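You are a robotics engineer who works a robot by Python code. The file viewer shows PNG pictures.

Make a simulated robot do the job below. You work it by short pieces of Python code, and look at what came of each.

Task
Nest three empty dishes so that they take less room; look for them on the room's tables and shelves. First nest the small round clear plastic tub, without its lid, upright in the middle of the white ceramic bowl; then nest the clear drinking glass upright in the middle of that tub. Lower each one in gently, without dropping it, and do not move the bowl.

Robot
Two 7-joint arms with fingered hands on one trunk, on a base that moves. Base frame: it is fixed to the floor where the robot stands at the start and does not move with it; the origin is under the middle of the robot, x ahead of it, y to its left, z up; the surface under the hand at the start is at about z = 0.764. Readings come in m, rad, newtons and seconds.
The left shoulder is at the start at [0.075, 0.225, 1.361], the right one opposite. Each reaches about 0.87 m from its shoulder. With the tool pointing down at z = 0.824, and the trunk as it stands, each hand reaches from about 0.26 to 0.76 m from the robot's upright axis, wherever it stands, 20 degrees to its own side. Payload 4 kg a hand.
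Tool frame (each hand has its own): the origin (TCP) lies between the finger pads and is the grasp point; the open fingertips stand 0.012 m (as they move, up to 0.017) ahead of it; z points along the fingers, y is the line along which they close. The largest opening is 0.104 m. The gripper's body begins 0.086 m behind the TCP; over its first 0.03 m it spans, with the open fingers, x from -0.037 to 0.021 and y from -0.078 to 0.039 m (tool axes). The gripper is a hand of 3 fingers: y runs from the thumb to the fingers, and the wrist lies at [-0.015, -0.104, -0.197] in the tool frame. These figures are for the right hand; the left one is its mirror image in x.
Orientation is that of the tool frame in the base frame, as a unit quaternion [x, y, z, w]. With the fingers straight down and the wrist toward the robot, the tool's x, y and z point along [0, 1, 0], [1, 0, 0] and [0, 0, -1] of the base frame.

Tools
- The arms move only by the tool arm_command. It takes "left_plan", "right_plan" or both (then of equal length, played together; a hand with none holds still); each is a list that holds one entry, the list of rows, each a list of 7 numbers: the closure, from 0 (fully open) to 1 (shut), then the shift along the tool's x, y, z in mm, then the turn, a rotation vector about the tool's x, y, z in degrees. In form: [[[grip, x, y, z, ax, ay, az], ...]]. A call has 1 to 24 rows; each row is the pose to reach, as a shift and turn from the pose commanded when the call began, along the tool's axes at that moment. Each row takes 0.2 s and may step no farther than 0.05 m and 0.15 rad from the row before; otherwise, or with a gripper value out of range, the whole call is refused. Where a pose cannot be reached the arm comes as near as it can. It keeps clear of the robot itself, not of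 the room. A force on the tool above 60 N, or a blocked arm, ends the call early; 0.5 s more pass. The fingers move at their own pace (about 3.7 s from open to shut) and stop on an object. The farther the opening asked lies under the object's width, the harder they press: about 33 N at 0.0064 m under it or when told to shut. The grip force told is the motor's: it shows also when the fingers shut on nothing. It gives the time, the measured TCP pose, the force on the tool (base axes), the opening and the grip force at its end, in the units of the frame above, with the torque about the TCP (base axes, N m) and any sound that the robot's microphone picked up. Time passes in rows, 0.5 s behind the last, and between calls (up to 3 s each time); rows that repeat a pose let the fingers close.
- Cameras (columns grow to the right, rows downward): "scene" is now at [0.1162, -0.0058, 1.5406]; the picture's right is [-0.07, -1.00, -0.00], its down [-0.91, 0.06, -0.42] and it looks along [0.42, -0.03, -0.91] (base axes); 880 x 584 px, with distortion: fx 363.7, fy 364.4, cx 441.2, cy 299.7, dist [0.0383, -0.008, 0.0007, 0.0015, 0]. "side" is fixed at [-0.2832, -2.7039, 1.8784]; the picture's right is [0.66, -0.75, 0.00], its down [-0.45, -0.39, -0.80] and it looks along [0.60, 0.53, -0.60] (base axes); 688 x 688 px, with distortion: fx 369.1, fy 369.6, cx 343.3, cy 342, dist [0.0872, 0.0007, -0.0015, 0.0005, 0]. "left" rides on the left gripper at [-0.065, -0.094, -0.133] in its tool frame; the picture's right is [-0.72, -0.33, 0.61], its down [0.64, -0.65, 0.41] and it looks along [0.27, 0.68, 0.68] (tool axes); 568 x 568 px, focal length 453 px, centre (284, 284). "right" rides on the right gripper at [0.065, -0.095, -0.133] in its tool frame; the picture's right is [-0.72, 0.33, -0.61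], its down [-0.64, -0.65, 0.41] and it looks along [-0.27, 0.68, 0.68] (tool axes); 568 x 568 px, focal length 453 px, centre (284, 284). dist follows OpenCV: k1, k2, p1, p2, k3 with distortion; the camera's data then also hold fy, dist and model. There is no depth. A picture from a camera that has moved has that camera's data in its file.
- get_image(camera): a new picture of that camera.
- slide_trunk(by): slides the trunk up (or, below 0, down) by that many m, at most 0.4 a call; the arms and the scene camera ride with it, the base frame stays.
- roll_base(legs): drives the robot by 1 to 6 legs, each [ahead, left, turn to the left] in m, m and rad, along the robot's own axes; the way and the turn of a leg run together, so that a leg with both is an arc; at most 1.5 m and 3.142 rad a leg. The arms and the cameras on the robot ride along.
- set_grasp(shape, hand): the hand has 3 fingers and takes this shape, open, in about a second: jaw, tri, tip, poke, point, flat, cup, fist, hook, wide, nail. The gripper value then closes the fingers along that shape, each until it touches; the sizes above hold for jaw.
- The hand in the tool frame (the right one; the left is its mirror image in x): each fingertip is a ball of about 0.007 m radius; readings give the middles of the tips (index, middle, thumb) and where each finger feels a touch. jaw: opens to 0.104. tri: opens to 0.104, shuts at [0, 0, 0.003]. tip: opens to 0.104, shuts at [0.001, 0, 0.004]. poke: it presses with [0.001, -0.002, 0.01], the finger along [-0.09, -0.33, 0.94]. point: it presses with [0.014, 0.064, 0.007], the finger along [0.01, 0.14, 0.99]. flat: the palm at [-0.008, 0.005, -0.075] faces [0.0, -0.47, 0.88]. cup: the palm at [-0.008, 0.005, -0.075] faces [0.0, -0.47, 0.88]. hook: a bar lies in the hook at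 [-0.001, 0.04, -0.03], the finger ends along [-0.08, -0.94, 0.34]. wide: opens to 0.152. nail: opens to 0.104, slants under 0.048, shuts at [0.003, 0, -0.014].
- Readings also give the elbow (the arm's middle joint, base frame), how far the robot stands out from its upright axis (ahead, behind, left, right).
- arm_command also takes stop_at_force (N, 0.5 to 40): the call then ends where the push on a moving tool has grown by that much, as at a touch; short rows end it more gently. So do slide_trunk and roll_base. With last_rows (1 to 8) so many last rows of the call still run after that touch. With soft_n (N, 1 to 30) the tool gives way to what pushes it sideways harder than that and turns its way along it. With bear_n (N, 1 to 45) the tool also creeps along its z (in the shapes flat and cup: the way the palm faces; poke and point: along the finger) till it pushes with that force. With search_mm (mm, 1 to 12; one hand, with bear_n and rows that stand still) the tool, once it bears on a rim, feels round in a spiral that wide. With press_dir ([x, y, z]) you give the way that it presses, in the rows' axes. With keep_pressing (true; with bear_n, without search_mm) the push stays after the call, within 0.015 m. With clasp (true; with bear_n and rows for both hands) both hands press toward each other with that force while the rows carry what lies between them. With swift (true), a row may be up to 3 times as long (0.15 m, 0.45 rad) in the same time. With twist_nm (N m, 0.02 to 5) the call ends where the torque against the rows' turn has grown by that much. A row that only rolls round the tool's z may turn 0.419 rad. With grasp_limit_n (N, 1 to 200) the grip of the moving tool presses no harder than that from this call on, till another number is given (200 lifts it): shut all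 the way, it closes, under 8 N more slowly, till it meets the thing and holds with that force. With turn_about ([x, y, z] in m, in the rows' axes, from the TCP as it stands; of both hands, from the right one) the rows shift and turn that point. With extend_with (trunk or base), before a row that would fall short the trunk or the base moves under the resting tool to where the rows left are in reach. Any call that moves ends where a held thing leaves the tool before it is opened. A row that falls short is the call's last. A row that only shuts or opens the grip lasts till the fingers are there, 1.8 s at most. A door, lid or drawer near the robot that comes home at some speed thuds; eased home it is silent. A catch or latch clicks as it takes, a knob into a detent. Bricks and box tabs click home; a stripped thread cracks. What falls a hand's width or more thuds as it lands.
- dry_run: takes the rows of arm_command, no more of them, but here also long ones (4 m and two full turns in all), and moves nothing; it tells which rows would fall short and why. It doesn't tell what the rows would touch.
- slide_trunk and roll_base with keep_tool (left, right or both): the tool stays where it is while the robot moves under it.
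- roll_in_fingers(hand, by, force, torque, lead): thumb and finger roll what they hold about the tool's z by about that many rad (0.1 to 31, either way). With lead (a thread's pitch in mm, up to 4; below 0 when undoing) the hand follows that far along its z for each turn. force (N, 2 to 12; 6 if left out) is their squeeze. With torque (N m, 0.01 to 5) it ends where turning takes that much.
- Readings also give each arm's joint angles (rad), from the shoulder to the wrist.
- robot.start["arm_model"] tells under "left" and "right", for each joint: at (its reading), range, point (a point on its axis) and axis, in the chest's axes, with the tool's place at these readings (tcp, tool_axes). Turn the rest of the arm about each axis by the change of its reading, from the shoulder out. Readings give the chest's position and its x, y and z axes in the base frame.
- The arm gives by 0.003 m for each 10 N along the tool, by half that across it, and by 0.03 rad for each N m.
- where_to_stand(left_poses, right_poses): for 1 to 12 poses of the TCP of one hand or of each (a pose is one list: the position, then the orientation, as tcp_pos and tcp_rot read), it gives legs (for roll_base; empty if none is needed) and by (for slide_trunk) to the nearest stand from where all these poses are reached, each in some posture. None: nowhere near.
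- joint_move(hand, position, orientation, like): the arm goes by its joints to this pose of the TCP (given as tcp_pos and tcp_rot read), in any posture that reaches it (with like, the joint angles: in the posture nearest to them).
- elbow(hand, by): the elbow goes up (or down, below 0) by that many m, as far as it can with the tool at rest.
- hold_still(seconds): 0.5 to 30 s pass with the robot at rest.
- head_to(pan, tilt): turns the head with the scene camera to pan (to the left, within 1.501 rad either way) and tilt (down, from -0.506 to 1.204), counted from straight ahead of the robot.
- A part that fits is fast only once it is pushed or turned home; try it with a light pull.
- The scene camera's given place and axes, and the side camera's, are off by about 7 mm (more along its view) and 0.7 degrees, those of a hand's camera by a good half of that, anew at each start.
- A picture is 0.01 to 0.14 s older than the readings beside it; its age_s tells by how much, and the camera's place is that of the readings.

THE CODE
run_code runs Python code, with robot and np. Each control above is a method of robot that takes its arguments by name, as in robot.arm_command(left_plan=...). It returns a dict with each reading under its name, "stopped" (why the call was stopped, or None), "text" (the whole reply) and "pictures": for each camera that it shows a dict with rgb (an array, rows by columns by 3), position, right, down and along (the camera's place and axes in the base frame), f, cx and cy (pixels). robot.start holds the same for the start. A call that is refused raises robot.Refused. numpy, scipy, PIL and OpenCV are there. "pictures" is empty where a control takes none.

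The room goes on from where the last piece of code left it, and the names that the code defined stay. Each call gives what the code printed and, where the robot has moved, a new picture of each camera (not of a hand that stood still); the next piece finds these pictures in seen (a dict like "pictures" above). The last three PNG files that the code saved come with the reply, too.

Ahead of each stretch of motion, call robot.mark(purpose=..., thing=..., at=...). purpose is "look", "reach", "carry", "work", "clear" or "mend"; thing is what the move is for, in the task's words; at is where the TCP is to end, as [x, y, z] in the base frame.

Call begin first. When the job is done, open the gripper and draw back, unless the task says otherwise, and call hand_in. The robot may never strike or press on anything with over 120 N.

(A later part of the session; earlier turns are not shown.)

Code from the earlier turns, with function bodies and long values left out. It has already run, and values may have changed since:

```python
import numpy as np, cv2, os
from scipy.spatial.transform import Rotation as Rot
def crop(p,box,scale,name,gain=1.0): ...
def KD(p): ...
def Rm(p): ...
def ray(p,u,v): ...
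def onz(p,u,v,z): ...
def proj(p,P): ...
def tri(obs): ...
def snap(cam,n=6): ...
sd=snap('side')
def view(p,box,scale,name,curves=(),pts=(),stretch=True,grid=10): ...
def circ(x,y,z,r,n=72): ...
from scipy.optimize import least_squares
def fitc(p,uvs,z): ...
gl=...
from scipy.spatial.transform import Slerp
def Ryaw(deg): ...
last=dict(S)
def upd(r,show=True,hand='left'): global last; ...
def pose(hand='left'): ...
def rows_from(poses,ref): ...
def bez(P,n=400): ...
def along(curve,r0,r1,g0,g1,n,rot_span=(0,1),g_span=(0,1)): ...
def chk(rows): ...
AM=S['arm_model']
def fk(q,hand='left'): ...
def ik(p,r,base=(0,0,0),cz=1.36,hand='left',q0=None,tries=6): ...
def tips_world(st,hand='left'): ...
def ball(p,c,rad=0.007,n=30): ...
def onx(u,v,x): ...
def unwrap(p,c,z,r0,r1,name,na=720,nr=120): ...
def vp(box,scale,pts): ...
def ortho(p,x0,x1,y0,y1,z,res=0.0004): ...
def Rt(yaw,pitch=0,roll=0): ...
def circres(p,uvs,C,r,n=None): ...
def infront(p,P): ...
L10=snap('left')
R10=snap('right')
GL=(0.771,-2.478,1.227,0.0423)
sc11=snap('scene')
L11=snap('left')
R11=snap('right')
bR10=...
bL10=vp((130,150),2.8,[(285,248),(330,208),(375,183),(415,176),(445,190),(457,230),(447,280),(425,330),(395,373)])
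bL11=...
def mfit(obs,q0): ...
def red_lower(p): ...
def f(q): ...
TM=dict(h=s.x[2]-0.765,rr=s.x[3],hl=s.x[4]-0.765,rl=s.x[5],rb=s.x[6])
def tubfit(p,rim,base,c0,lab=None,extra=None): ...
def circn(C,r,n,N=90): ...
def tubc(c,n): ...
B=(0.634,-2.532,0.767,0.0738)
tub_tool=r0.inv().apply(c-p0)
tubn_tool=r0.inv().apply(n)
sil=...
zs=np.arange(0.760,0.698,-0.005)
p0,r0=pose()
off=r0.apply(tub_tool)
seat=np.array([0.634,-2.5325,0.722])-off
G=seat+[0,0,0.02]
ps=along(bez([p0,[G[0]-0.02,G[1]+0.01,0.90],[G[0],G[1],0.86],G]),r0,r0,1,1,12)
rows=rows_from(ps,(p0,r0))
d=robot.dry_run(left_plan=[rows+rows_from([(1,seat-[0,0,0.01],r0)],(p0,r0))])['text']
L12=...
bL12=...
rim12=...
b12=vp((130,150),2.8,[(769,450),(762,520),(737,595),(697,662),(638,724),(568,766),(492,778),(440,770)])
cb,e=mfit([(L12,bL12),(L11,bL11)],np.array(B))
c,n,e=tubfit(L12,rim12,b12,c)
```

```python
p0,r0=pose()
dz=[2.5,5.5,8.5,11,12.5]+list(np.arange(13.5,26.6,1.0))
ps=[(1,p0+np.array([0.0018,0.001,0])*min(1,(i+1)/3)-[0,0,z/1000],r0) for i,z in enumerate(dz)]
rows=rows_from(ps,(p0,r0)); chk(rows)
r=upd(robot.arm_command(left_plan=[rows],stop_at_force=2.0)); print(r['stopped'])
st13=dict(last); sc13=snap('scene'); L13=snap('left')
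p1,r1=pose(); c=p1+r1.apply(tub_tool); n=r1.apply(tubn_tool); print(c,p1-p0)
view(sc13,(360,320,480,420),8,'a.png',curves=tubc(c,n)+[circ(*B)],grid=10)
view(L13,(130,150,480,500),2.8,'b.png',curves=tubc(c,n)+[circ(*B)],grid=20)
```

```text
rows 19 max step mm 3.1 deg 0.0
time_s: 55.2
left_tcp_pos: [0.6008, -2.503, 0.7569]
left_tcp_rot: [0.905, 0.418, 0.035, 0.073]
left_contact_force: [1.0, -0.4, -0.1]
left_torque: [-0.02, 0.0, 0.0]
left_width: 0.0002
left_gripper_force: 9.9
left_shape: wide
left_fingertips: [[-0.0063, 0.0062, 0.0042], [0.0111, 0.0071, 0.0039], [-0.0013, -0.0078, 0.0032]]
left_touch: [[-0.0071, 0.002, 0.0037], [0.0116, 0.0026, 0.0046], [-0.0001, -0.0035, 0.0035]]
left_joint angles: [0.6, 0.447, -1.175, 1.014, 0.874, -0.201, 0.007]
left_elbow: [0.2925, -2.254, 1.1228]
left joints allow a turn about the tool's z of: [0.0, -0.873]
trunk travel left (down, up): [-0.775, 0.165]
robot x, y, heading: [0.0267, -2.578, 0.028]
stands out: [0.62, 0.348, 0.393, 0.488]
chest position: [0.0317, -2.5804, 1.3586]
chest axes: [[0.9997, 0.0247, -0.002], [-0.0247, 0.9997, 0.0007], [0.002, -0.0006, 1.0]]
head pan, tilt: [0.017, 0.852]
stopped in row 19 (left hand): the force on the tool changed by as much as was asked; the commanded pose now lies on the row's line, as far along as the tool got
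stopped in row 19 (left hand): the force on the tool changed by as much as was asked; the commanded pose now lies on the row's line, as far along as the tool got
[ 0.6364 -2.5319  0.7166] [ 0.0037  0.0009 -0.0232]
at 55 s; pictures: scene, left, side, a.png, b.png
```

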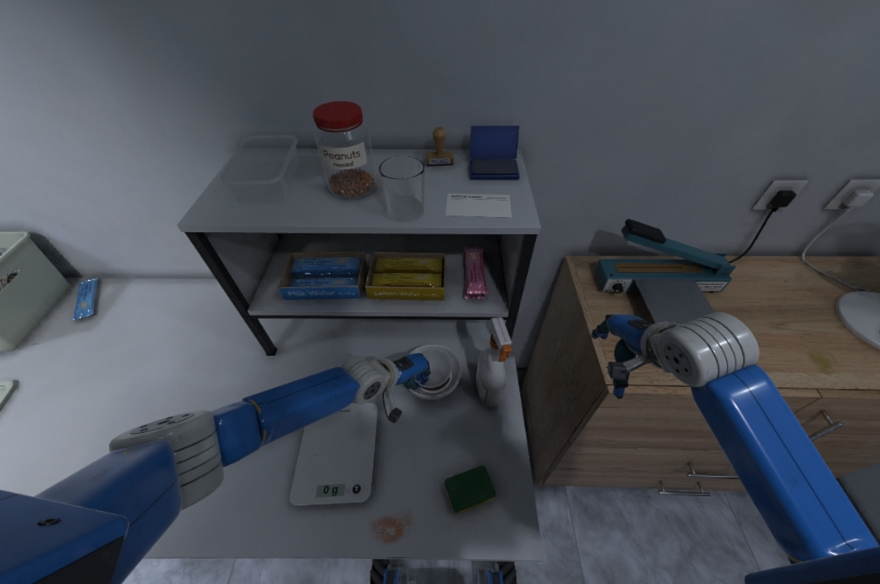

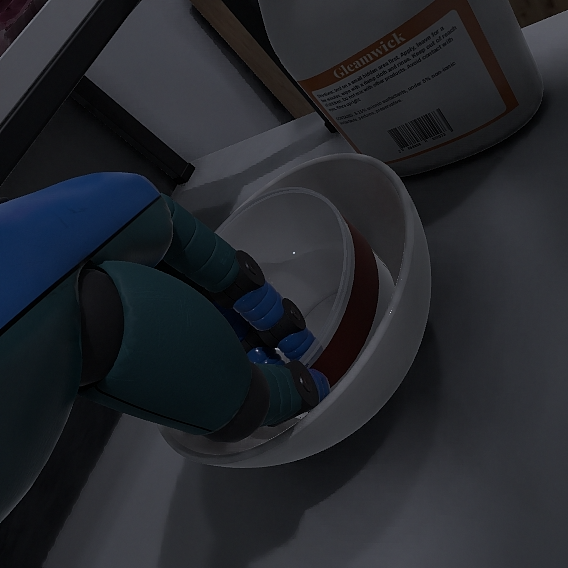

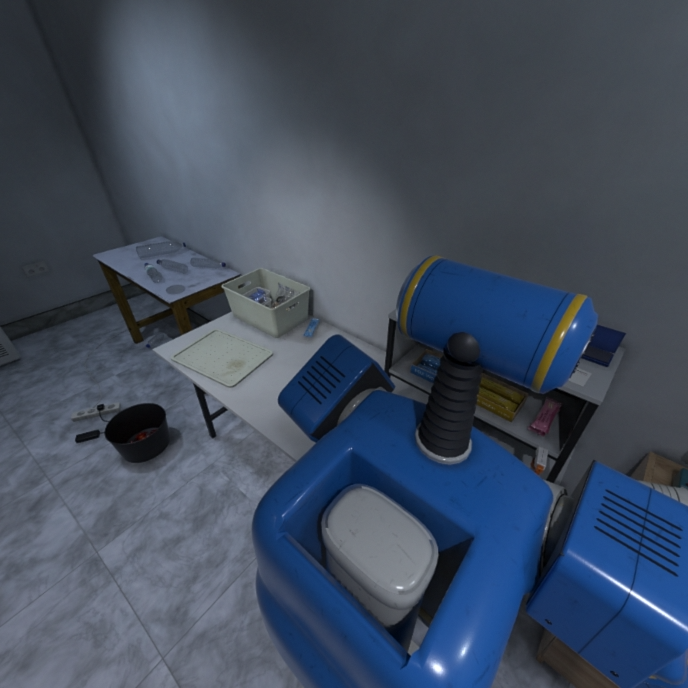

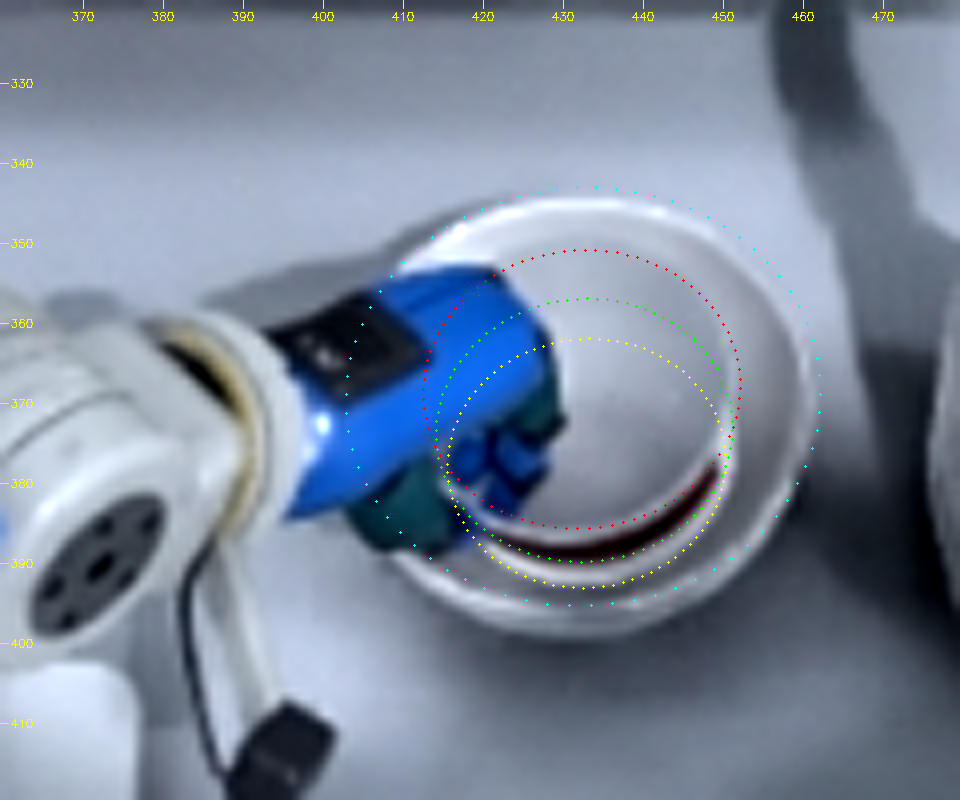

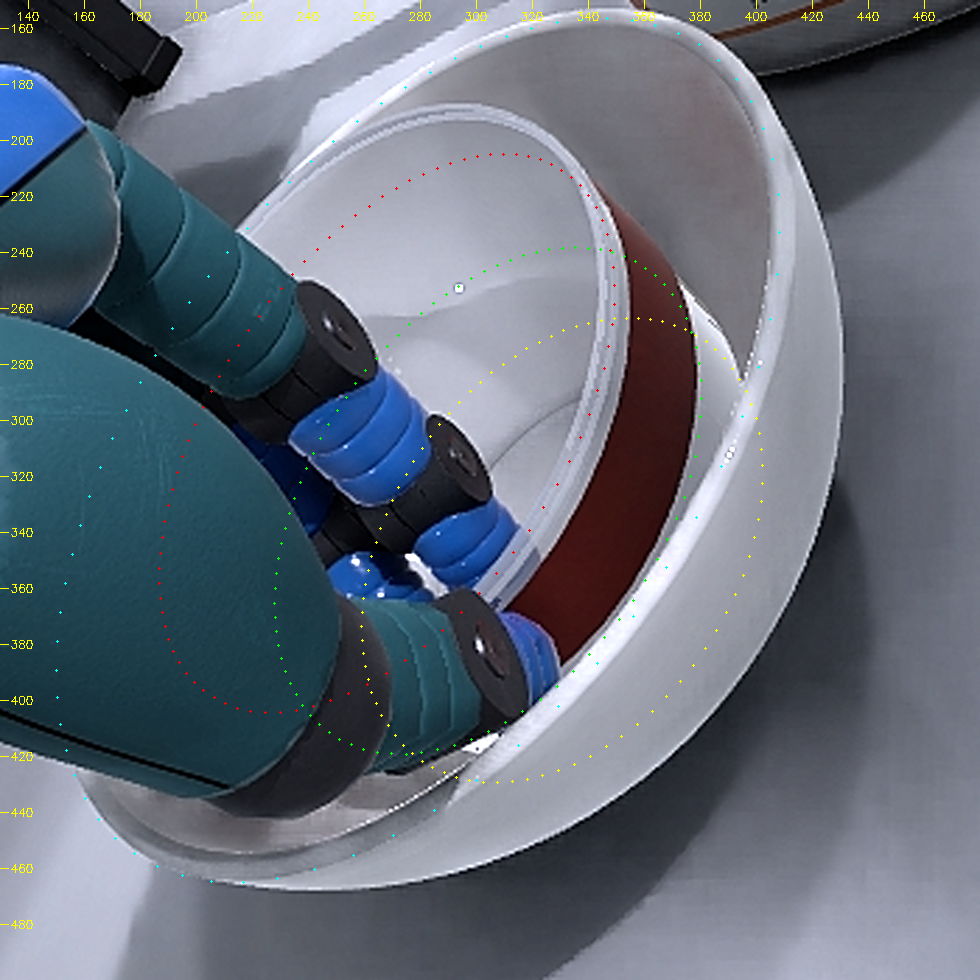

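```python
rim13=vp((130,150),2.8,[(250,225),(295,182),(345,145),(400,118),(455,110),(510,121),(560,155),(595,210),(609,280),(603,360),(580,445),(545,520),(495,590)])
lab13=vp((130,150),2.8,[(686,300),(696,350),(694,410),(678,475),(650,540),(615,600),(575,652)])
b13=vp((130,150),2.8,[(735,360)])
c,n,e=tubfit(L13,rim13,b13,c,lab=lab13); print(c,np.degrees(n[:2]),e,'rim centre',c+n*TM['h'])
bL13=vp((130,150),2.8,[(330,143),(400,90),(470,50),(540,23),(610,13),(680,27),(740,72),(775,150),(781,250),(757,375),(715,490),(655,590),(575,690),(480,775),(390,835),(300,865),(220,867),(140,840),(90,790)])
for z in (0.764,0.767): print(z,fitc(L13,bL13,z))
view(L13,(130,150,480,500),2.8,'b.png',curves=tubc(c,n),grid=20)
view(sc13,(360,320,480,420),8,'a.png',curves=tubc(c,n)+[circ(*B)],grid=10)
```

```text
[ 0.6388 -2.5386  0.7232] [-5.0573  8.1165] 0.9833085900138542 rim centre [ 0.6347 -2.532   0.7691]
0.764 (array([ 0.6377, -2.5346,  0.0755]), 0.00031)
0.767 (array([ 0.6331, -2.533 ,  0.0734]), 0.0003)
at 55 s; pictures: b.png, a.png
```

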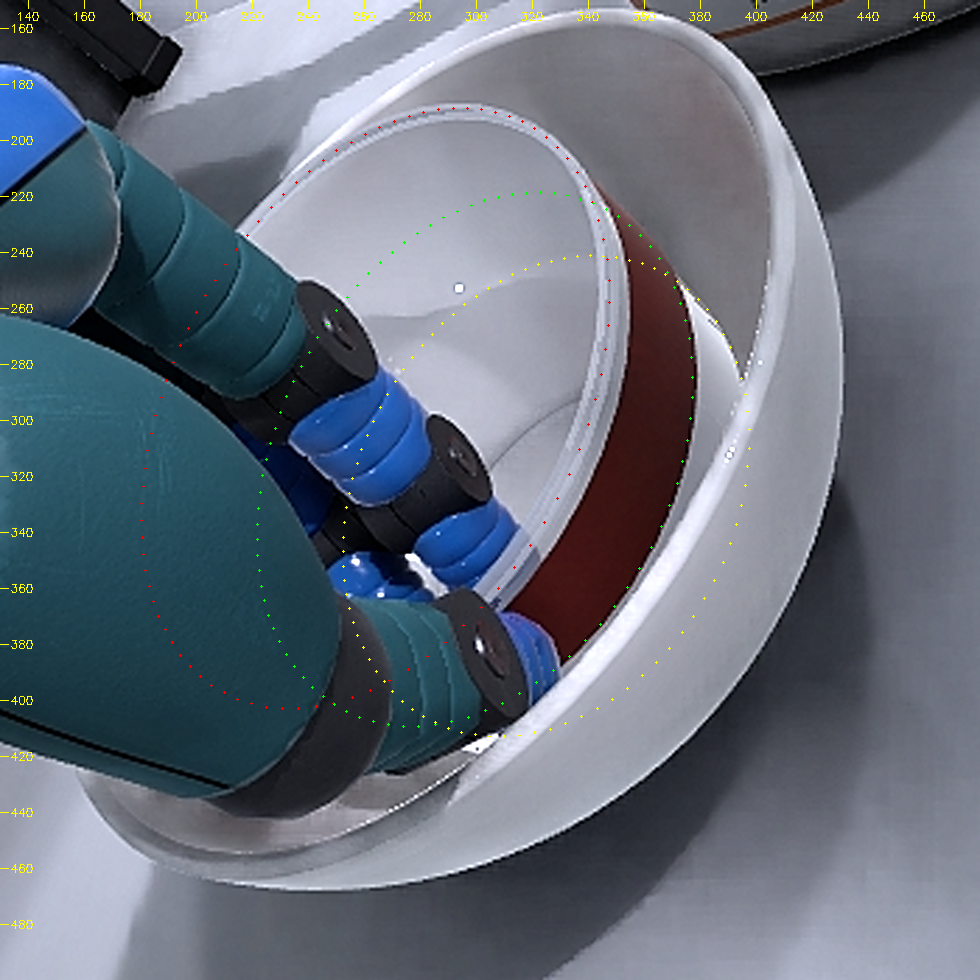

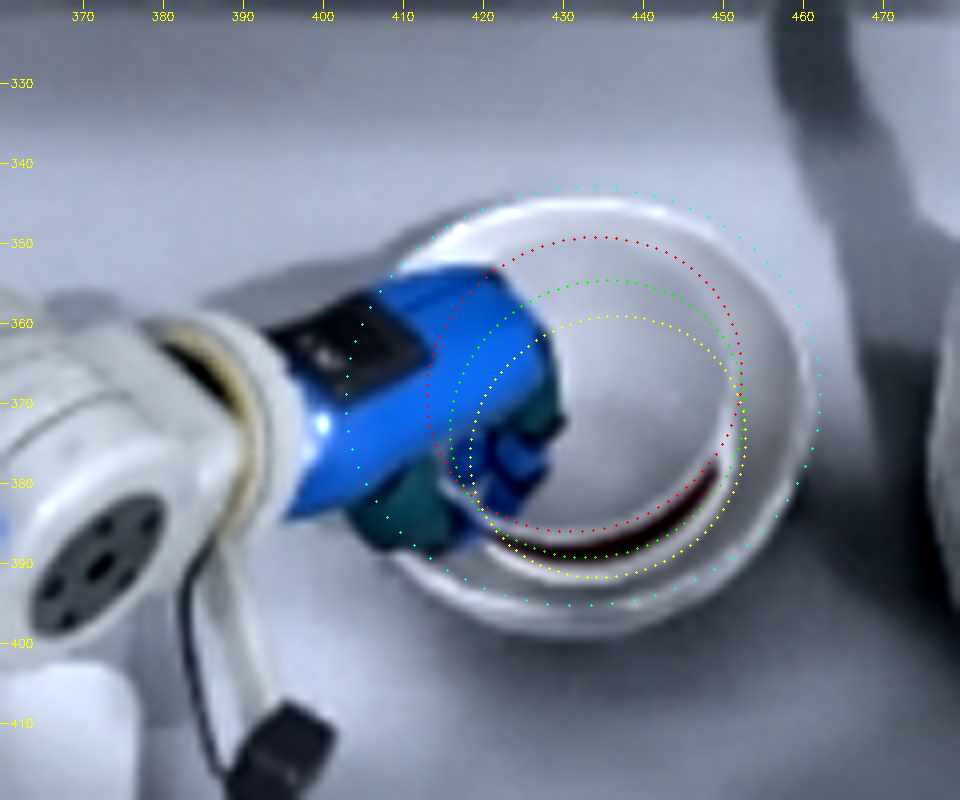

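```python
p0,r0=pose()
G=p0+[0,0,0.007]
robot.mark(purpose='carry',thing='small round clear plastic tub',at=G.tolist())
rows=rows_from([(1,p0+[0,0,z],r0) for z in (0.002,0.005,0.007)],(p0,r0))
r=upd(robot.arm_command(left_plan=[rows])); print(r['stopped'])
st14=dict(last); sc14=snap('scene'); L14=snap('left')
lev=tubc(np.array([0.635,-2.5335,0.7225]),np.array([0,0,1.]))
view(sc14,(360,320,480,420),8,'a.png',curves=lev+[circ(*B)],grid=10)
view(L14,(130,150,480,500),2.8,'b.png',curves=lev+[circ(*B)],grid=20)
```

```text
time_s: 56.2
left_tcp_pos: [0.6022, -2.5034, 0.7642]
left_tcp_rot: [0.905, 0.418, 0.035, 0.073]
left_contact_force: [0.6, 0.6, -0.1]
left_torque: [0.01, 0.02, -0.01]
left_width: 0.0002
left_gripper_force: 10.0
left_shape: wide
left_fingertips: [[-0.0057, 0.0076, 0.0037], [0.0111, 0.0071, 0.0039], [-0.0012, -0.0074, 0.0034]]
left_touch: [[-0.0066, 0.0022, 0.004], [0.0114, 0.0019, 0.0036], [0.0, -0.0022, 0.0039]]
left_joint angles: [0.581, 0.461, -1.134, 1.061, 0.827, -0.239, 0.024]
left_elbow: [0.2908, -2.2462, 1.1217]
left joints allow a turn about the tool's z of: [0.0, -0.873]
trunk travel left (down, up): [-0.775, 0.165]
robot x, y, heading: [0.0267, -2.578, 0.028]
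stands out: [0.619, 0.348, 0.399, 0.488]
chest position: [0.0319, -2.5803, 1.3586]
chest axes: [[0.9997, 0.0247, -0.0021], [-0.0247, 0.9997, 0.0006], [0.0021, -0.0006, 1.0]]
head pan, tilt: [0.017, 0.852]
None
at 56 s; pictures: scene, left, side, a.png, b.png
```

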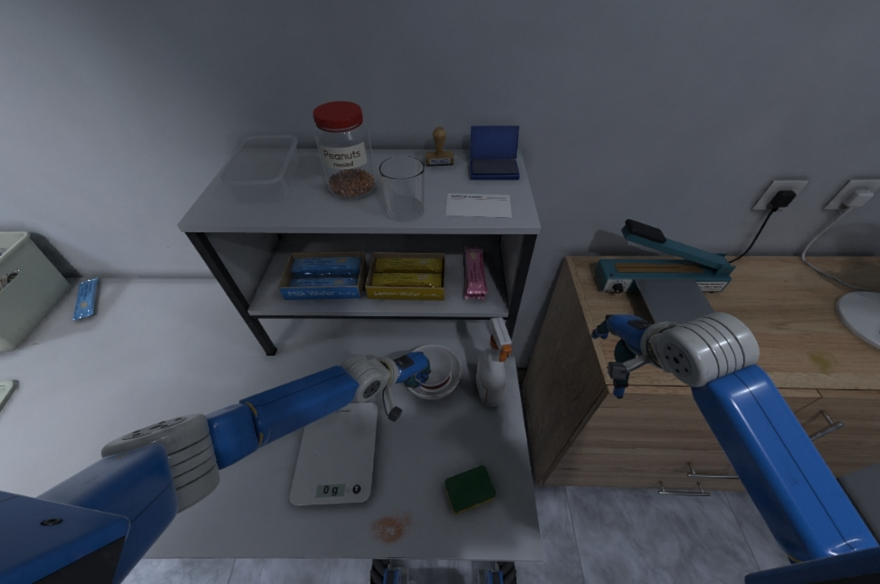

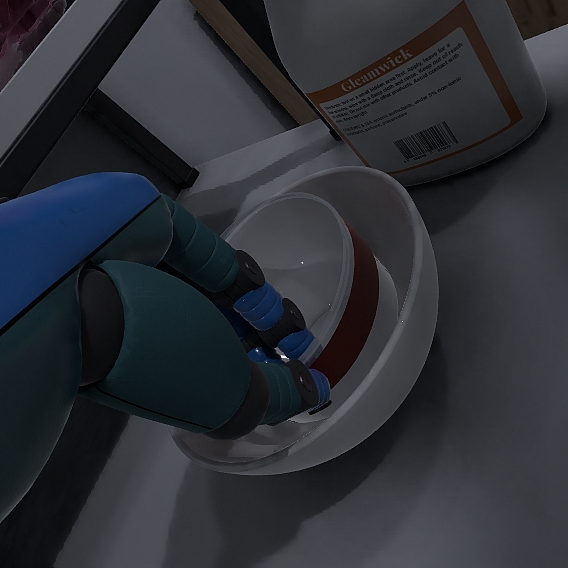

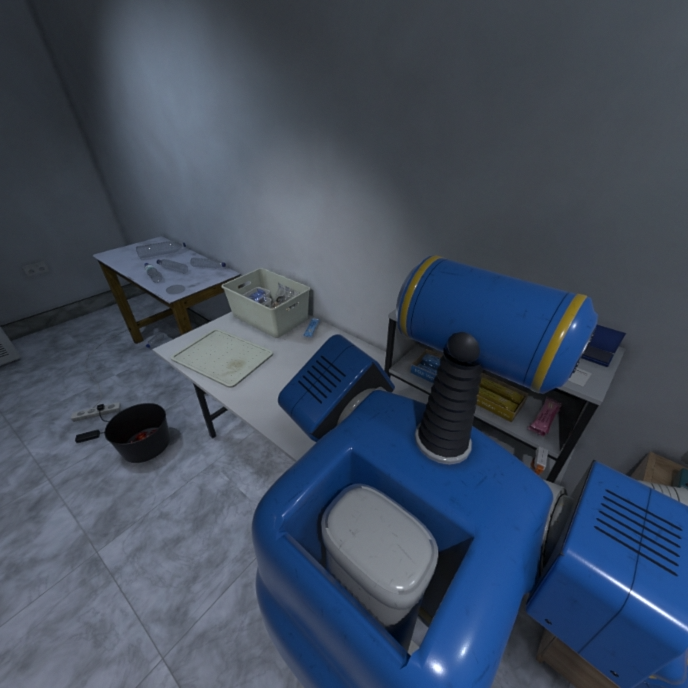

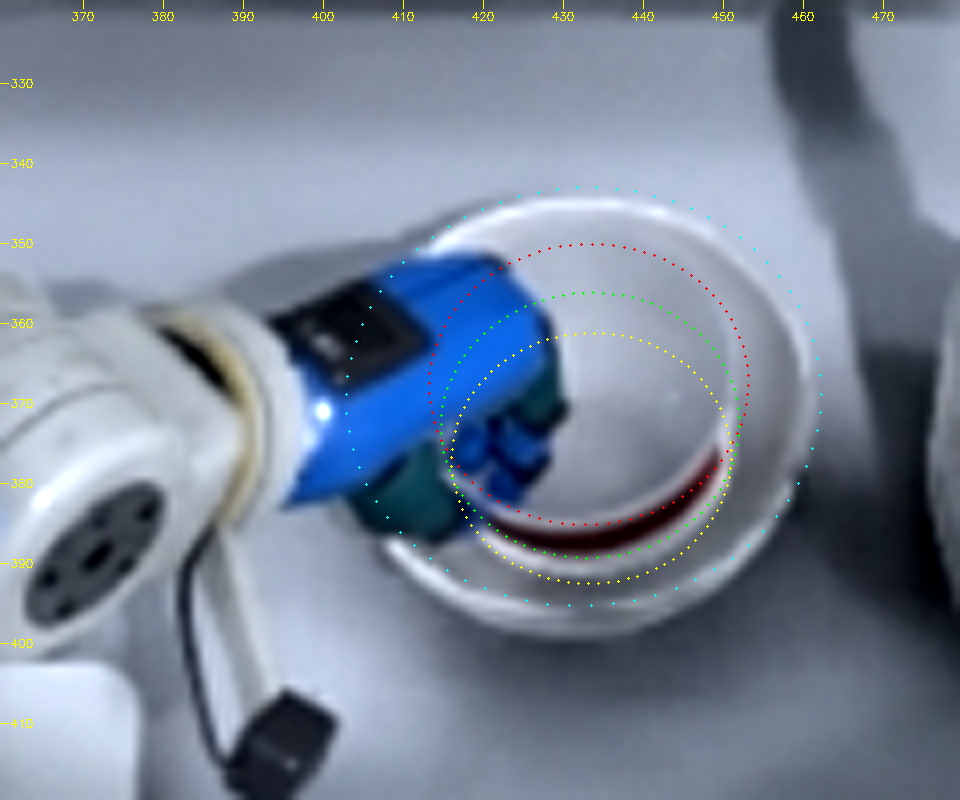

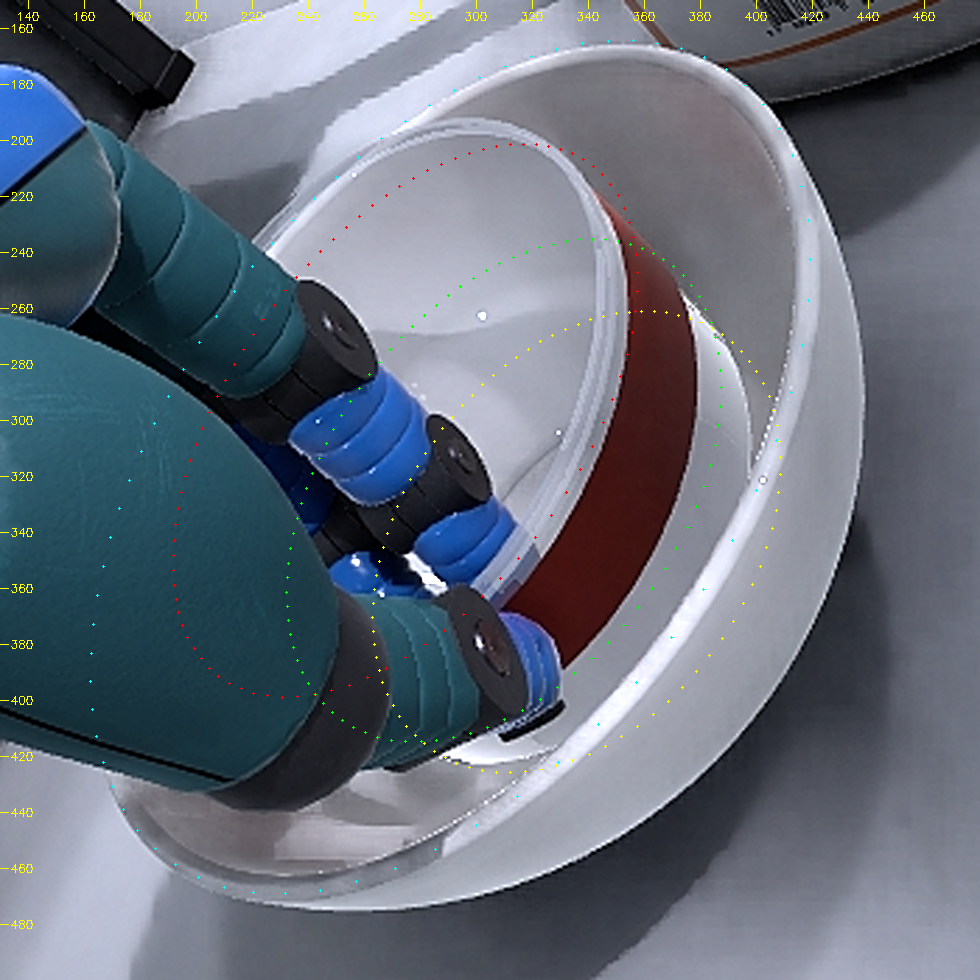

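```python
rim14=vp((130,150),2.8,[(268,238),(310,193),(360,156),(415,132),(470,124),(525,138),(572,175),(600,228),(609,290),(601,365),(578,445),(540,520),(490,588)])
lab14=vp((130,150),2.8,[(688,310),(696,360),(694,420),(678,485),(650,550),(615,608),(575,657)])
b14=vp((130,150),2.8,[(745,395),(750,450),(540,755),(490,766),(450,762)])
c,n,e=tubfit(L14,rim14,b14,c,lab=lab14); print(c,np.degrees(n[:2]),e,'rim centre',c+n*TM['h'])
bL14=vp((130,150),2.8,[(420,118),(490,80),(560,55),(630,47),(700,62),(760,108),(797,185),(806,280),(785,400),(742,520),(682,625),(600,725),(510,800),(420,853),(320,887),(240,885),(170,858),(120,805)])
for z in (0.764,0.767): print(z,fitc(L14,bL14,z))
L15=snap('left')
view(L15,(130,150,480,500),2.8,'b.png',curves=tubc(c,n),grid=20)
p0,r0=pose(); print(r0.inv().apply(c-p0),r0.inv().apply(n),r0.inv().apply(L14['position']-p0))
```

```text
[ 0.6364 -2.533   0.73  ] [-3.4592  4.3027] 0.9185235015299457 rim centre [ 0.6336 -2.5295  0.7763]
0.764 (array([ 0.6374, -2.5327,  0.0747]), 0.00033)
0.767 (array([ 0.6331, -2.5313,  0.0727]), 0.00032)
[-0.0005  0.0391  0.041 ] [ 0.0204  0.0672 -0.9975] [-0.0646 -0.0947 -0.1318]
at 56 s; pictures: b.png
```

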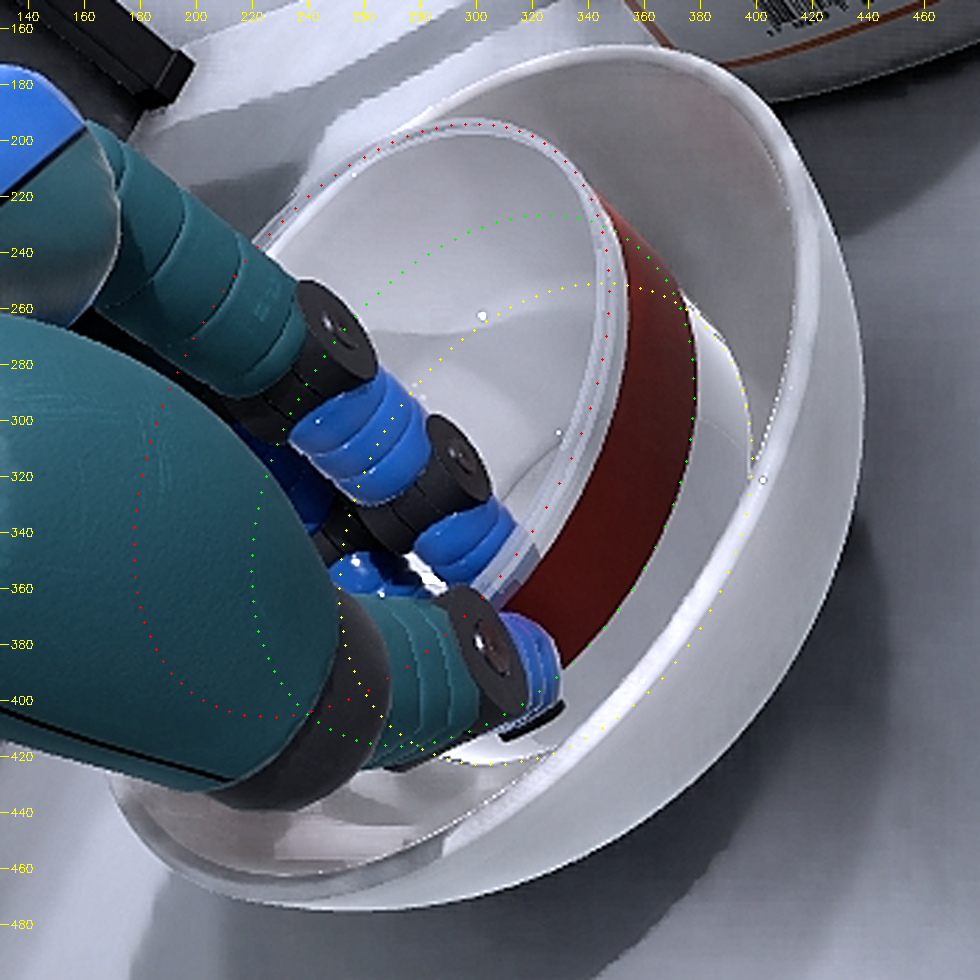

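```python
p0,r0=pose()
G=p0+[-0.0005,-0.001,-0.0005]
robot.mark(purpose='carry',thing='small round clear plastic tub',at=G.tolist())
rows=rows_from([(1,p0+(G-p0)*a,Rot.from_rotvec(np.array([3.7,3.5,0])*a,degrees=True)*r0) for a in (0.25,0.55,0.82,1)],(p0,r0))
r=upd(robot.arm_command(left_plan=[rows])); print(r['stopped'])
st16=dict(last); sc16=snap('scene'); L16=snap('left')
lev=tubc(np.array([0.636,-2.533,0.7225]),np.array([0,0,1.])); B=(0.636,-2.533,0.7652,0.0742)
view(sc16,(360,320,480,420),8,'a.png',curves=lev+[circ(*B)],grid=10)
view(L16,(130,150,480,500),2.8,'b.png',curves=lev+[circ(*B)],grid=20)
```

```text
time_s: 57.5
left_tcp_pos: [0.6, -2.504, 0.7634]
left_tcp_rot: [0.907, 0.419, 0.021, 0.029]
left_contact_force: [-0.2, -0.3, 0.5]
left_torque: [0.04, 0.03, 0.0]
left_width: 0.0002
left_gripper_force: 10.1
left_shape: wide
left_fingertips: [[-0.0057, 0.0076, 0.0037], [0.0111, 0.0071, 0.0039], [-0.0012, -0.0074, 0.0034]]
left_touch: [[-0.0076, 0.0014, 0.0043], [0.0121, 0.0013, 0.0035], [0.0003, -0.0027, 0.0041]]
left_joint angles: [0.611, 0.438, -1.133, 1.051, 0.808, -0.354, 0.051]
left_elbow: [0.2956, -2.2547, 1.1264]
left joints allow a turn about the tool's z of: [0.0, -1.222]
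trunk travel left (down, up): [-0.775, 0.165]
robot x, y, heading: [0.0267, -2.578, 0.028]
stands out: [0.62, 0.348, 0.391, 0.488]
chest position: [0.032, -2.5804, 1.3586]
chest axes: [[0.9997, 0.0248, -0.0022], [-0.0247, 0.9997, 0.0007], [0.0022, -0.0006, 1.0]]
head pan, tilt: [0.017, 0.852]
None
at 57 s; pictures: scene, left, side, a.png, b.png
```

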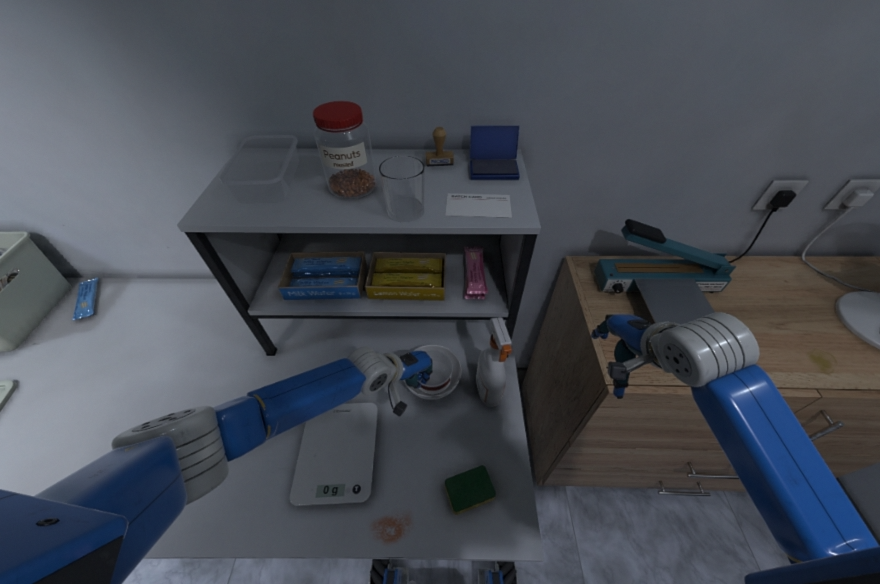

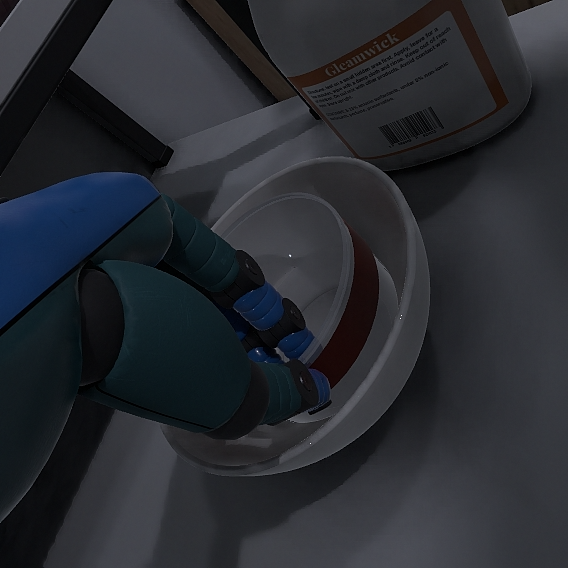

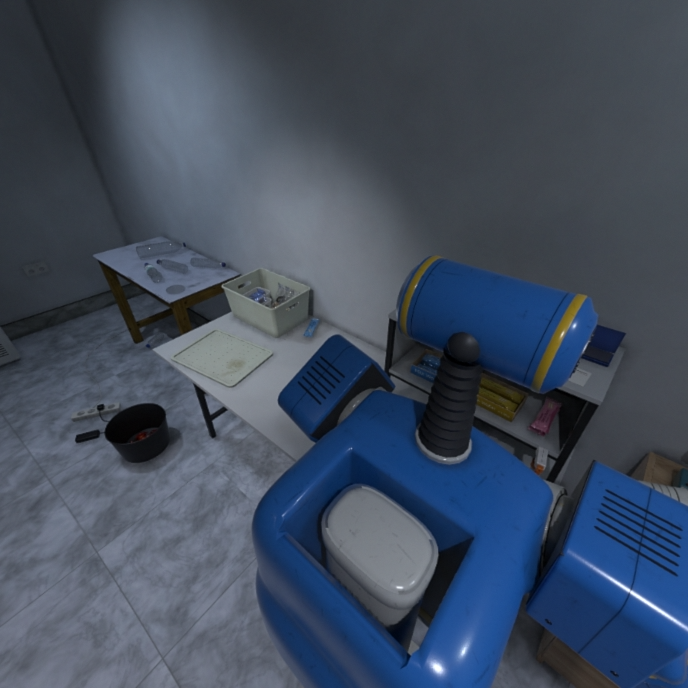

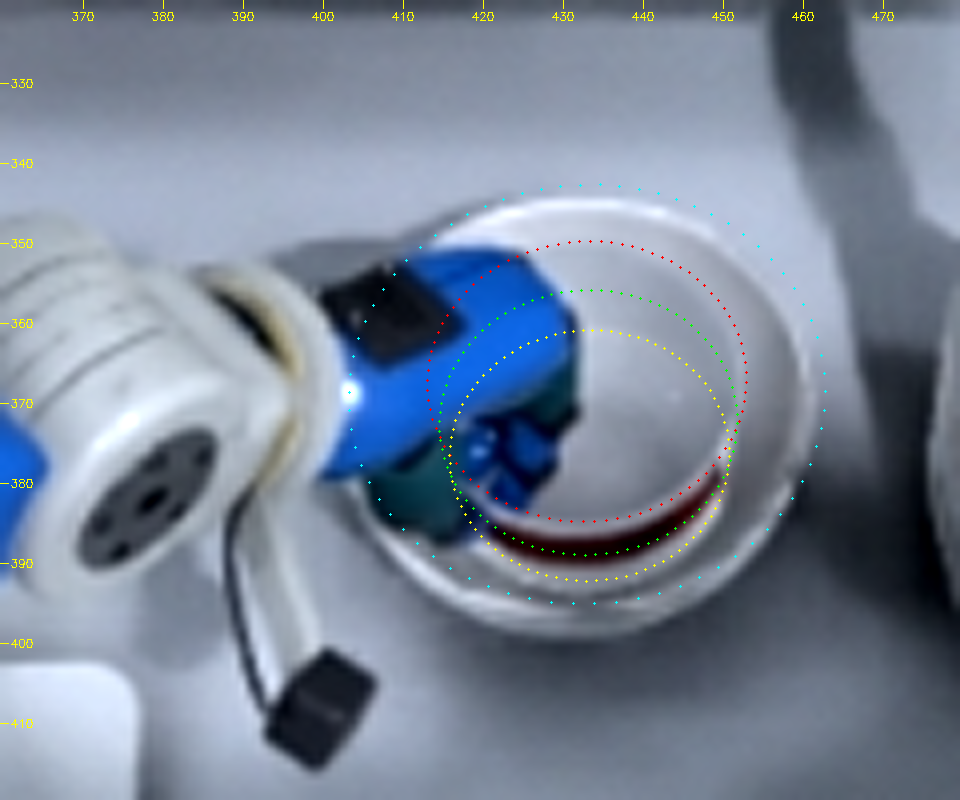

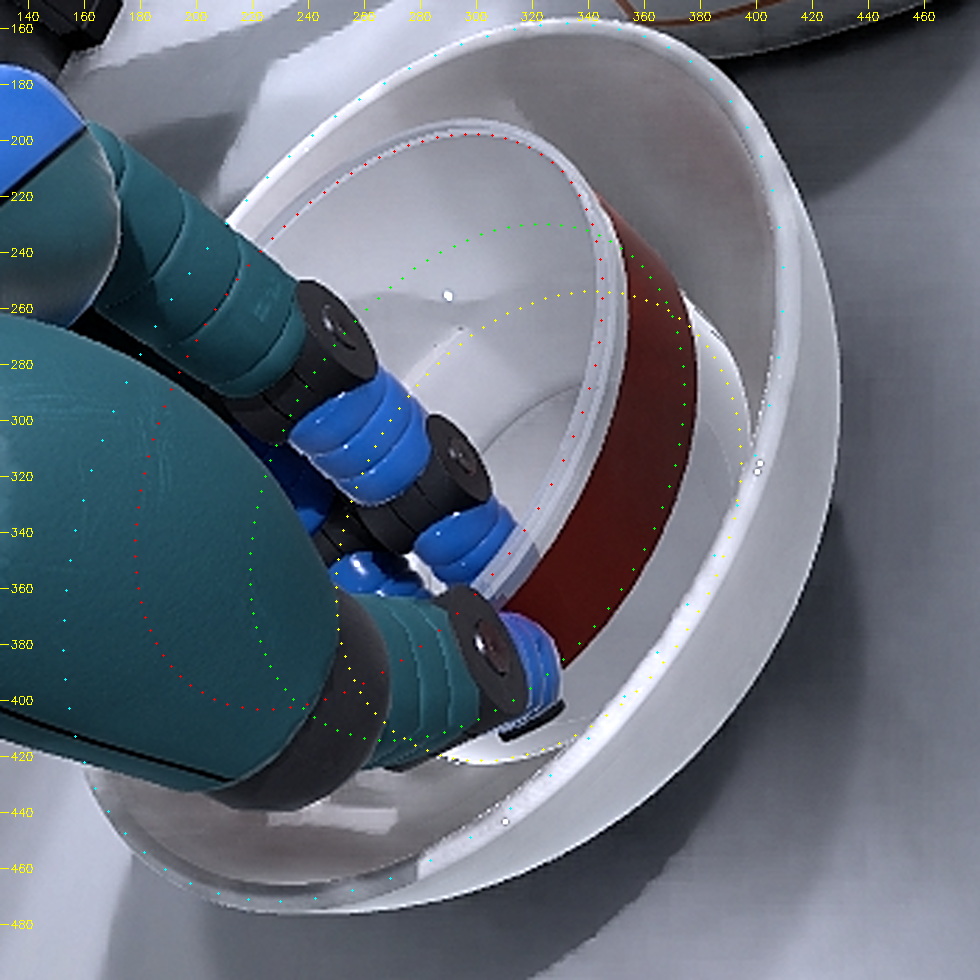

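```python
g11=vp((365,140),11,[(160,318),(175,265),(235,215),(330,183),(490,181),(565,203),(625,245),(645,295),(632,350),(560,398),(460,425),(380,432),(300,423),(200,392),(170,355)])
gb11=vp((365,140),11,[(243,790),(262,845),(310,882),(390,903),(480,900),(560,877),(625,835),(648,785)])
for z in (1.22,1.23,1.24): print('rim',z,fitc(sc11,g11,z))
for z in (1.13,1.14,1.15): print('base',z,fitc(sc11,gb11,z))
print(mfit([(sc11,g11),(sd,gl)],np.array(GL)))
print('card',tri([(sc11,511.5,216.5),(sd,584.5,385.5)]),tri([(sc11,445.5,215),(sd,535,365.5)]))
def Rs(az,phi):
    a,f=np.radians([az,phi]); z=np.array([np.cos(f)*np.cos(a),np.cos(f)*np.sin(a),-np.sin(f)]); y=np.array([-np.sin(a),np.cos(a),0])
    return Rot.from_matrix(np.c_[np.cross(y,z),y,z])
base=(0.032,-2.580,0.025); q0=last['left_joint angles']
for az in (-5,-20,-35):
  for phi in (15,22):
    print('shelf',az,phi,*ik([0.775,-2.48,1.215],Rs(az,phi),base,1.359,q0=[0.6,0.3,-0.6,1.5,-1.2,-1.0,0],tries=3))
    print(' out ',az,phi,*ik([0.64,-2.50,1.225],Rs(az-10,phi),base,1.359,q0=[0.6,0.3,-0.6,1.5,-1.2,-1.0,0],tries=3))
for az in (-30,-45,-60):
  for phi in (15,22):
    print('bowl',az,phi,*ik([0.64,-2.537,0.796],Rs(az,phi),base,1.359,q0=[0.5,0.2,-0.6,0.8,-0.5,0.8,-1],tries=3))
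```

```text
rim 1.22 (array([ 0.7814, -2.4748,  0.0408]), 0.00057)
rim 1.23 (array([ 0.7634, -2.4777,  0.0396]), 0.00055)
rim 1.24 (array([ 0.7453, -2.4806,  0.0384]), 0.00053)
base 1.13 (array([ 0.7758, -2.4755,  0.0369]), 0.00034)
base 1.14 (array([ 0.7617, -2.4778,  0.0361]), 0.00033)
base 1.15 (array([ 0.7475, -2.48  ,  0.0352]), 0.00033)
(array([ 0.8168, -2.4689,  1.2003,  0.0432]), np.float64(0.3190142415717449))
card (array([ 0.7743, -2.6884,  1.125 ]), [array([ 0.1, -1. ]), array([-0.4,  0.6])]) (array([ 0.769 , -2.5571,  1.1289]), [array([ 0.1, -1. ]), array([-0.4,  0.6])])
shelf -5 15 [ 0.73 -0.01 -0.4   1.42 -0.88 -1.37  2.45] 0.0 [ 0.33 -2.39  1.14] [ 0.57 -2.57  1.25]
 out  -5 15 [ 0.38  0.   -0.55  2.02 -0.88 -1.44  2.19] 0.0 [ 0.24 -2.37  1.07] [ 0.43 -2.55  1.26]
shelf -5 22 [ 0.77 -0.01 -0.38  1.42 -0.79 -1.46  2.33] 0.0 [ 0.34 -2.39  1.15] [ 0.58 -2.57  1.27]
 out  -5 22 [ 0.43 -0.02 -0.52  2.02 -0.82 -1.55  2.06] 0.0 [ 0.25 -2.38  1.08] [ 0.43 -2.55  1.28]
shelf -20 15 [ 0.62  0.08 -0.36  1.59 -0.66 -1.15  2.26] 0.0 [ 0.31 -2.36  1.12] [ 0.56 -2.51  1.25]
 out  -20 15 [ 0.32  0.12 -0.46  2.13 -0.56 -1.24  2.04] 0.0 [ 0.22 -2.33  1.06] [ 0.42 -2.49  1.26]
shelf -20 22 [ 0.68  0.09 -0.36  1.59 -0.56 -1.27  2.15] 0.0 [ 0.33 -2.35  1.13] [ 0.56 -2.51  1.27]
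 out  -20 22 [ 0.38  0.11 -0.45  2.13 -0.5  -1.39  1.93] 0.0 [ 0.24 -2.34  1.07] [ 0.42 -2.5   1.28]
shelf -35 15 [ 0.57  0.17 -0.29  1.67 -0.32 -0.93  2.02] 0.0 [ 0.3  -2.32  1.11] [ 0.56 -2.45  1.25]
 out  -35 15 [ 0.28  0.22 -0.34  2.16 -0.16 -1.06  1.83] 0.0 [ 0.22 -2.3   1.07] [ 0.43 -2.44  1.26]
shelf -35 22 [ 0.63  0.2  -0.31  1.67 -0.24 -1.08  1.94] 0.0 [ 0.32 -2.32  1.12] [ 0.56 -2.46  1.27]
 out  -35 22 [ 0.36  0.25 -0.35  2.17 -0.11 -1.23  1.79] 0.0 [ 0.24 -2.29  1.08] [ 0.43 -2.44  1.28]
bowl -30 15 [ 0.57 -0.09 -1.39  0.33 -1.1  -0.98 -2.36] 0.002 [ 0.26 -2.42  1.09] [ 0.42 -2.53  0.83]
bowl -30 22 [ 0.67  0.07 -1.67  0.65 -0.63 -1.08 -2.59] 0.0 [ 0.29 -2.38  1.1 ] [ 0.42 -2.53  0.86]
bowl -45 15 [ 0.55  0.11 -1.39  0.54 -1.35 -0.83 -2.28] 0.0 [ 0.27 -2.36  1.09] [ 0.43 -2.47  0.83]
bowl -45 22 [ 0.66  0.21 -1.65  0.76 -0.89 -0.88 -2.51] 0.0 [ 0.3  -2.33  1.11] [ 0.43 -2.48  0.86]
bowl -60 15 [ 0.6   0.15 -1.5   0.45 -1.7  -0.74 -1.9 ] 0.0 [ 0.28 -2.35  1.1 ] [ 0.45 -2.42  0.83]
bowl -60 22 [ 0.58  0.28 -1.4   0.72 -1.52 -0.59 -2.27] 0.0 [ 0.28 -2.31  1.1 ] [ 0.46 -2.43  0.86]
at 57 s; pictures: none, as the robot has not moved
```

```python
p0,r0=pose()
def seq(az1,az2,phi1,phi2):
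    gp=np.array([0.775,-2.48,1.215]); f=Rs(az1,0).apply([0,0,1])
    sl=Slerp([0,1],Rot.concatenate([r0,Rs(az1,phi1)]))
    return [(0.9,p0+[0,0,0.03],r0),(0.5,[0.57,-2.47,0.92],sl(0.2)),(0.3,[0.57,-2.44,1.08],sl(0.6)),(0.2,gp-0.17*f,sl(0.95)),(0.2,gp-0.09*f,Rs(az1,phi1)),(0.2,gp,Rs(az1,phi1)),
      (1,gp+[0,0,0.025],Rs(az1,phi1)),(1,[0.64,-2.5,1.23],Rs((az1+az2)/2,phi1)),(1,[0.63,-2.53,1.1],Rs(az2,phi1)),(1,[0.63,-2.53,1.0],Rs(az2,phi1)),(1,[0.635,-2.535,0.9],Rs(az2,phi2)),(1,[0.638,-2.537,0.796],Rs(az2,phi2))]
for a in [(-35,-45,20,20),(-35,-55,20,20),(-40,-65,20,20)]:
    print(a,robot.dry_run(left_plan=[rows_from(seq(*a),(p0,r0))])['text'])
top=[(0.9,p0+[0,0,0.03],r0),(0.5,[0.58,-2.48,1.0],Rt(-35,0)),(0.3,[0.6,-2.47,1.25],Rt(-30)),(0.2,[0.772,-2.48,1.27],Rt(-25)),(0.2,[0.772,-2.48,1.21],Rt(-25)),(1,[0.772,-2.48,1.235],Rt(-25)),(1,[0.63,-2.5,1.23],Rt(-40)),(1,[0.63,-2.53,1.0],Rt(-50)),(1,[0.636,-2.533,0.795],Rt(-50))]
print('top',robot.dry_run(left_plan=[rows_from(top,(p0,r0))])['text'])
# continuous joint path by damped least squares
def track(poses,q,N=12):
    m=AM['left']; lo,hi=np.array(m['range']).T; Rb=Rot.from_euler('z',base[2]); cc=np.array([base[0],base[1],1.359]); q=np.array(q,float)
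    pp,rp=p0,r0
    for g,p,rr in poses:
        sl=Slerp([0,1],Rot.concatenate([rp,rr]))
        for a in np.arange(1,N+1)/N:
            pl=Rb.inv().apply(pp+(np.array(p)-pp)*a-cc); Rl=(Rb.inv()*sl(a)).as_matrix(); qp=q.copy()
            def f(q):
                P,R,_=fk(q); return np.r_[(P-pl)*10,cv2.Rodrigues(R@Rl.T)[0].ravel()*2,0.03*(q-qp)]
            s=least_squares(f,np.clip(q,lo+1e-3,hi-1e-3),bounds=(lo,hi),max_nfev=15,diff_step=1e-4); q=s.x
        pp,rp=np.array(p),rr; print(np.round(p,2),q.round(2),round(np.linalg.norm(s.fun[:6]),3))
track(seq(-35,-55,20,20),last['left_joint angles'],6)
```

```text
(-35, -45, 20, 20) left hand would fall short: row 12 (row 12: joint 7 at its end (1 is at the shoulder); short by 0.07 m and 0.0 rad; another posture of the arm reaches the last pose; with extend_with the robot looks for a place from which the rows are in reach)
left fingertips at the last pose, as now bent (base frame): [[0.647, -2.537, 0.8], [0.643, -2.533, 0.784], [0.635, -2.546, 0.796]]
(-35, -55, 20, 20) every row is in reach
left fingertips at the last pose, as now bent (base frame): [[0.647, -2.539, 0.8], [0.643, -2.534, 0.784], [0.633, -2.546, 0.796]]
(-40, -65, 20, 20) every row is in reach
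left fingertips at the last pose, as now bent (base frame): [[0.646, -2.54, 0.8], [0.644, -2.535, 0.784], [0.632, -2.545, 0.796]]
top every row is in reach
left fingertips at the last pose, as now bent (base frame): [[0.635, -2.543, 0.791], [0.649, -2.532, 0.791], [0.63, -2.528, 0.791]]
[ 0.6  -2.5   0.79] [ 0.6   0.49 -1.09  1.18  0.74 -0.45  0.11] 0.0
[ 0.57 -2.47  0.92] [ 0.31  0.7  -0.73  1.76  0.55 -0.62  0.48] 0.0
[ 0.57 -2.44  1.08] [-0.01  0.45 -0.26  2.18  0.28 -0.83  0.99] 0.0
[ 0.64 -2.38  1.22] [ 0.19  0.09  0.    2.23  0.   -1.13  1.39] 0.0
[ 0.7  -2.43  1.22] [ 0.35 -0.05 -0.04  1.99 -0.22 -1.05  1.51] 0.0
[ 0.78 -2.48  1.22] [ 0.56 -0.11 -0.03  1.67 -0.35 -0.94  1.61] 0.0
[ 0.78 -2.48  1.24] [ 0.6  -0.11 -0.02  1.69 -0.34 -1.    1.59] 0.0
[ 0.64 -2.5   1.23] [ 0.27 -0.08 -0.18  2.17 -0.16 -1.14  1.43] 0.0
[ 0.63 -2.53  1.1 ] [ 0.07  0.05 -0.28  1.96  0.04 -0.72  1.38] 0.0
[ 0.63 -2.53  1.  ] [ 0.01  0.05 -0.31  1.71  0.04 -0.41  1.37] 0.0
[ 0.64 -2.54  0.9 ] [ 0.06  0.02 -0.3   1.33  0.03 -0.09  1.37] 0.0
[ 0.64 -2.54  0.8 ] [ 0.27 -0.04 -0.25  0.69  0.04  0.34  1.36] 0.0
at 57 s; pictures: scene, side
```

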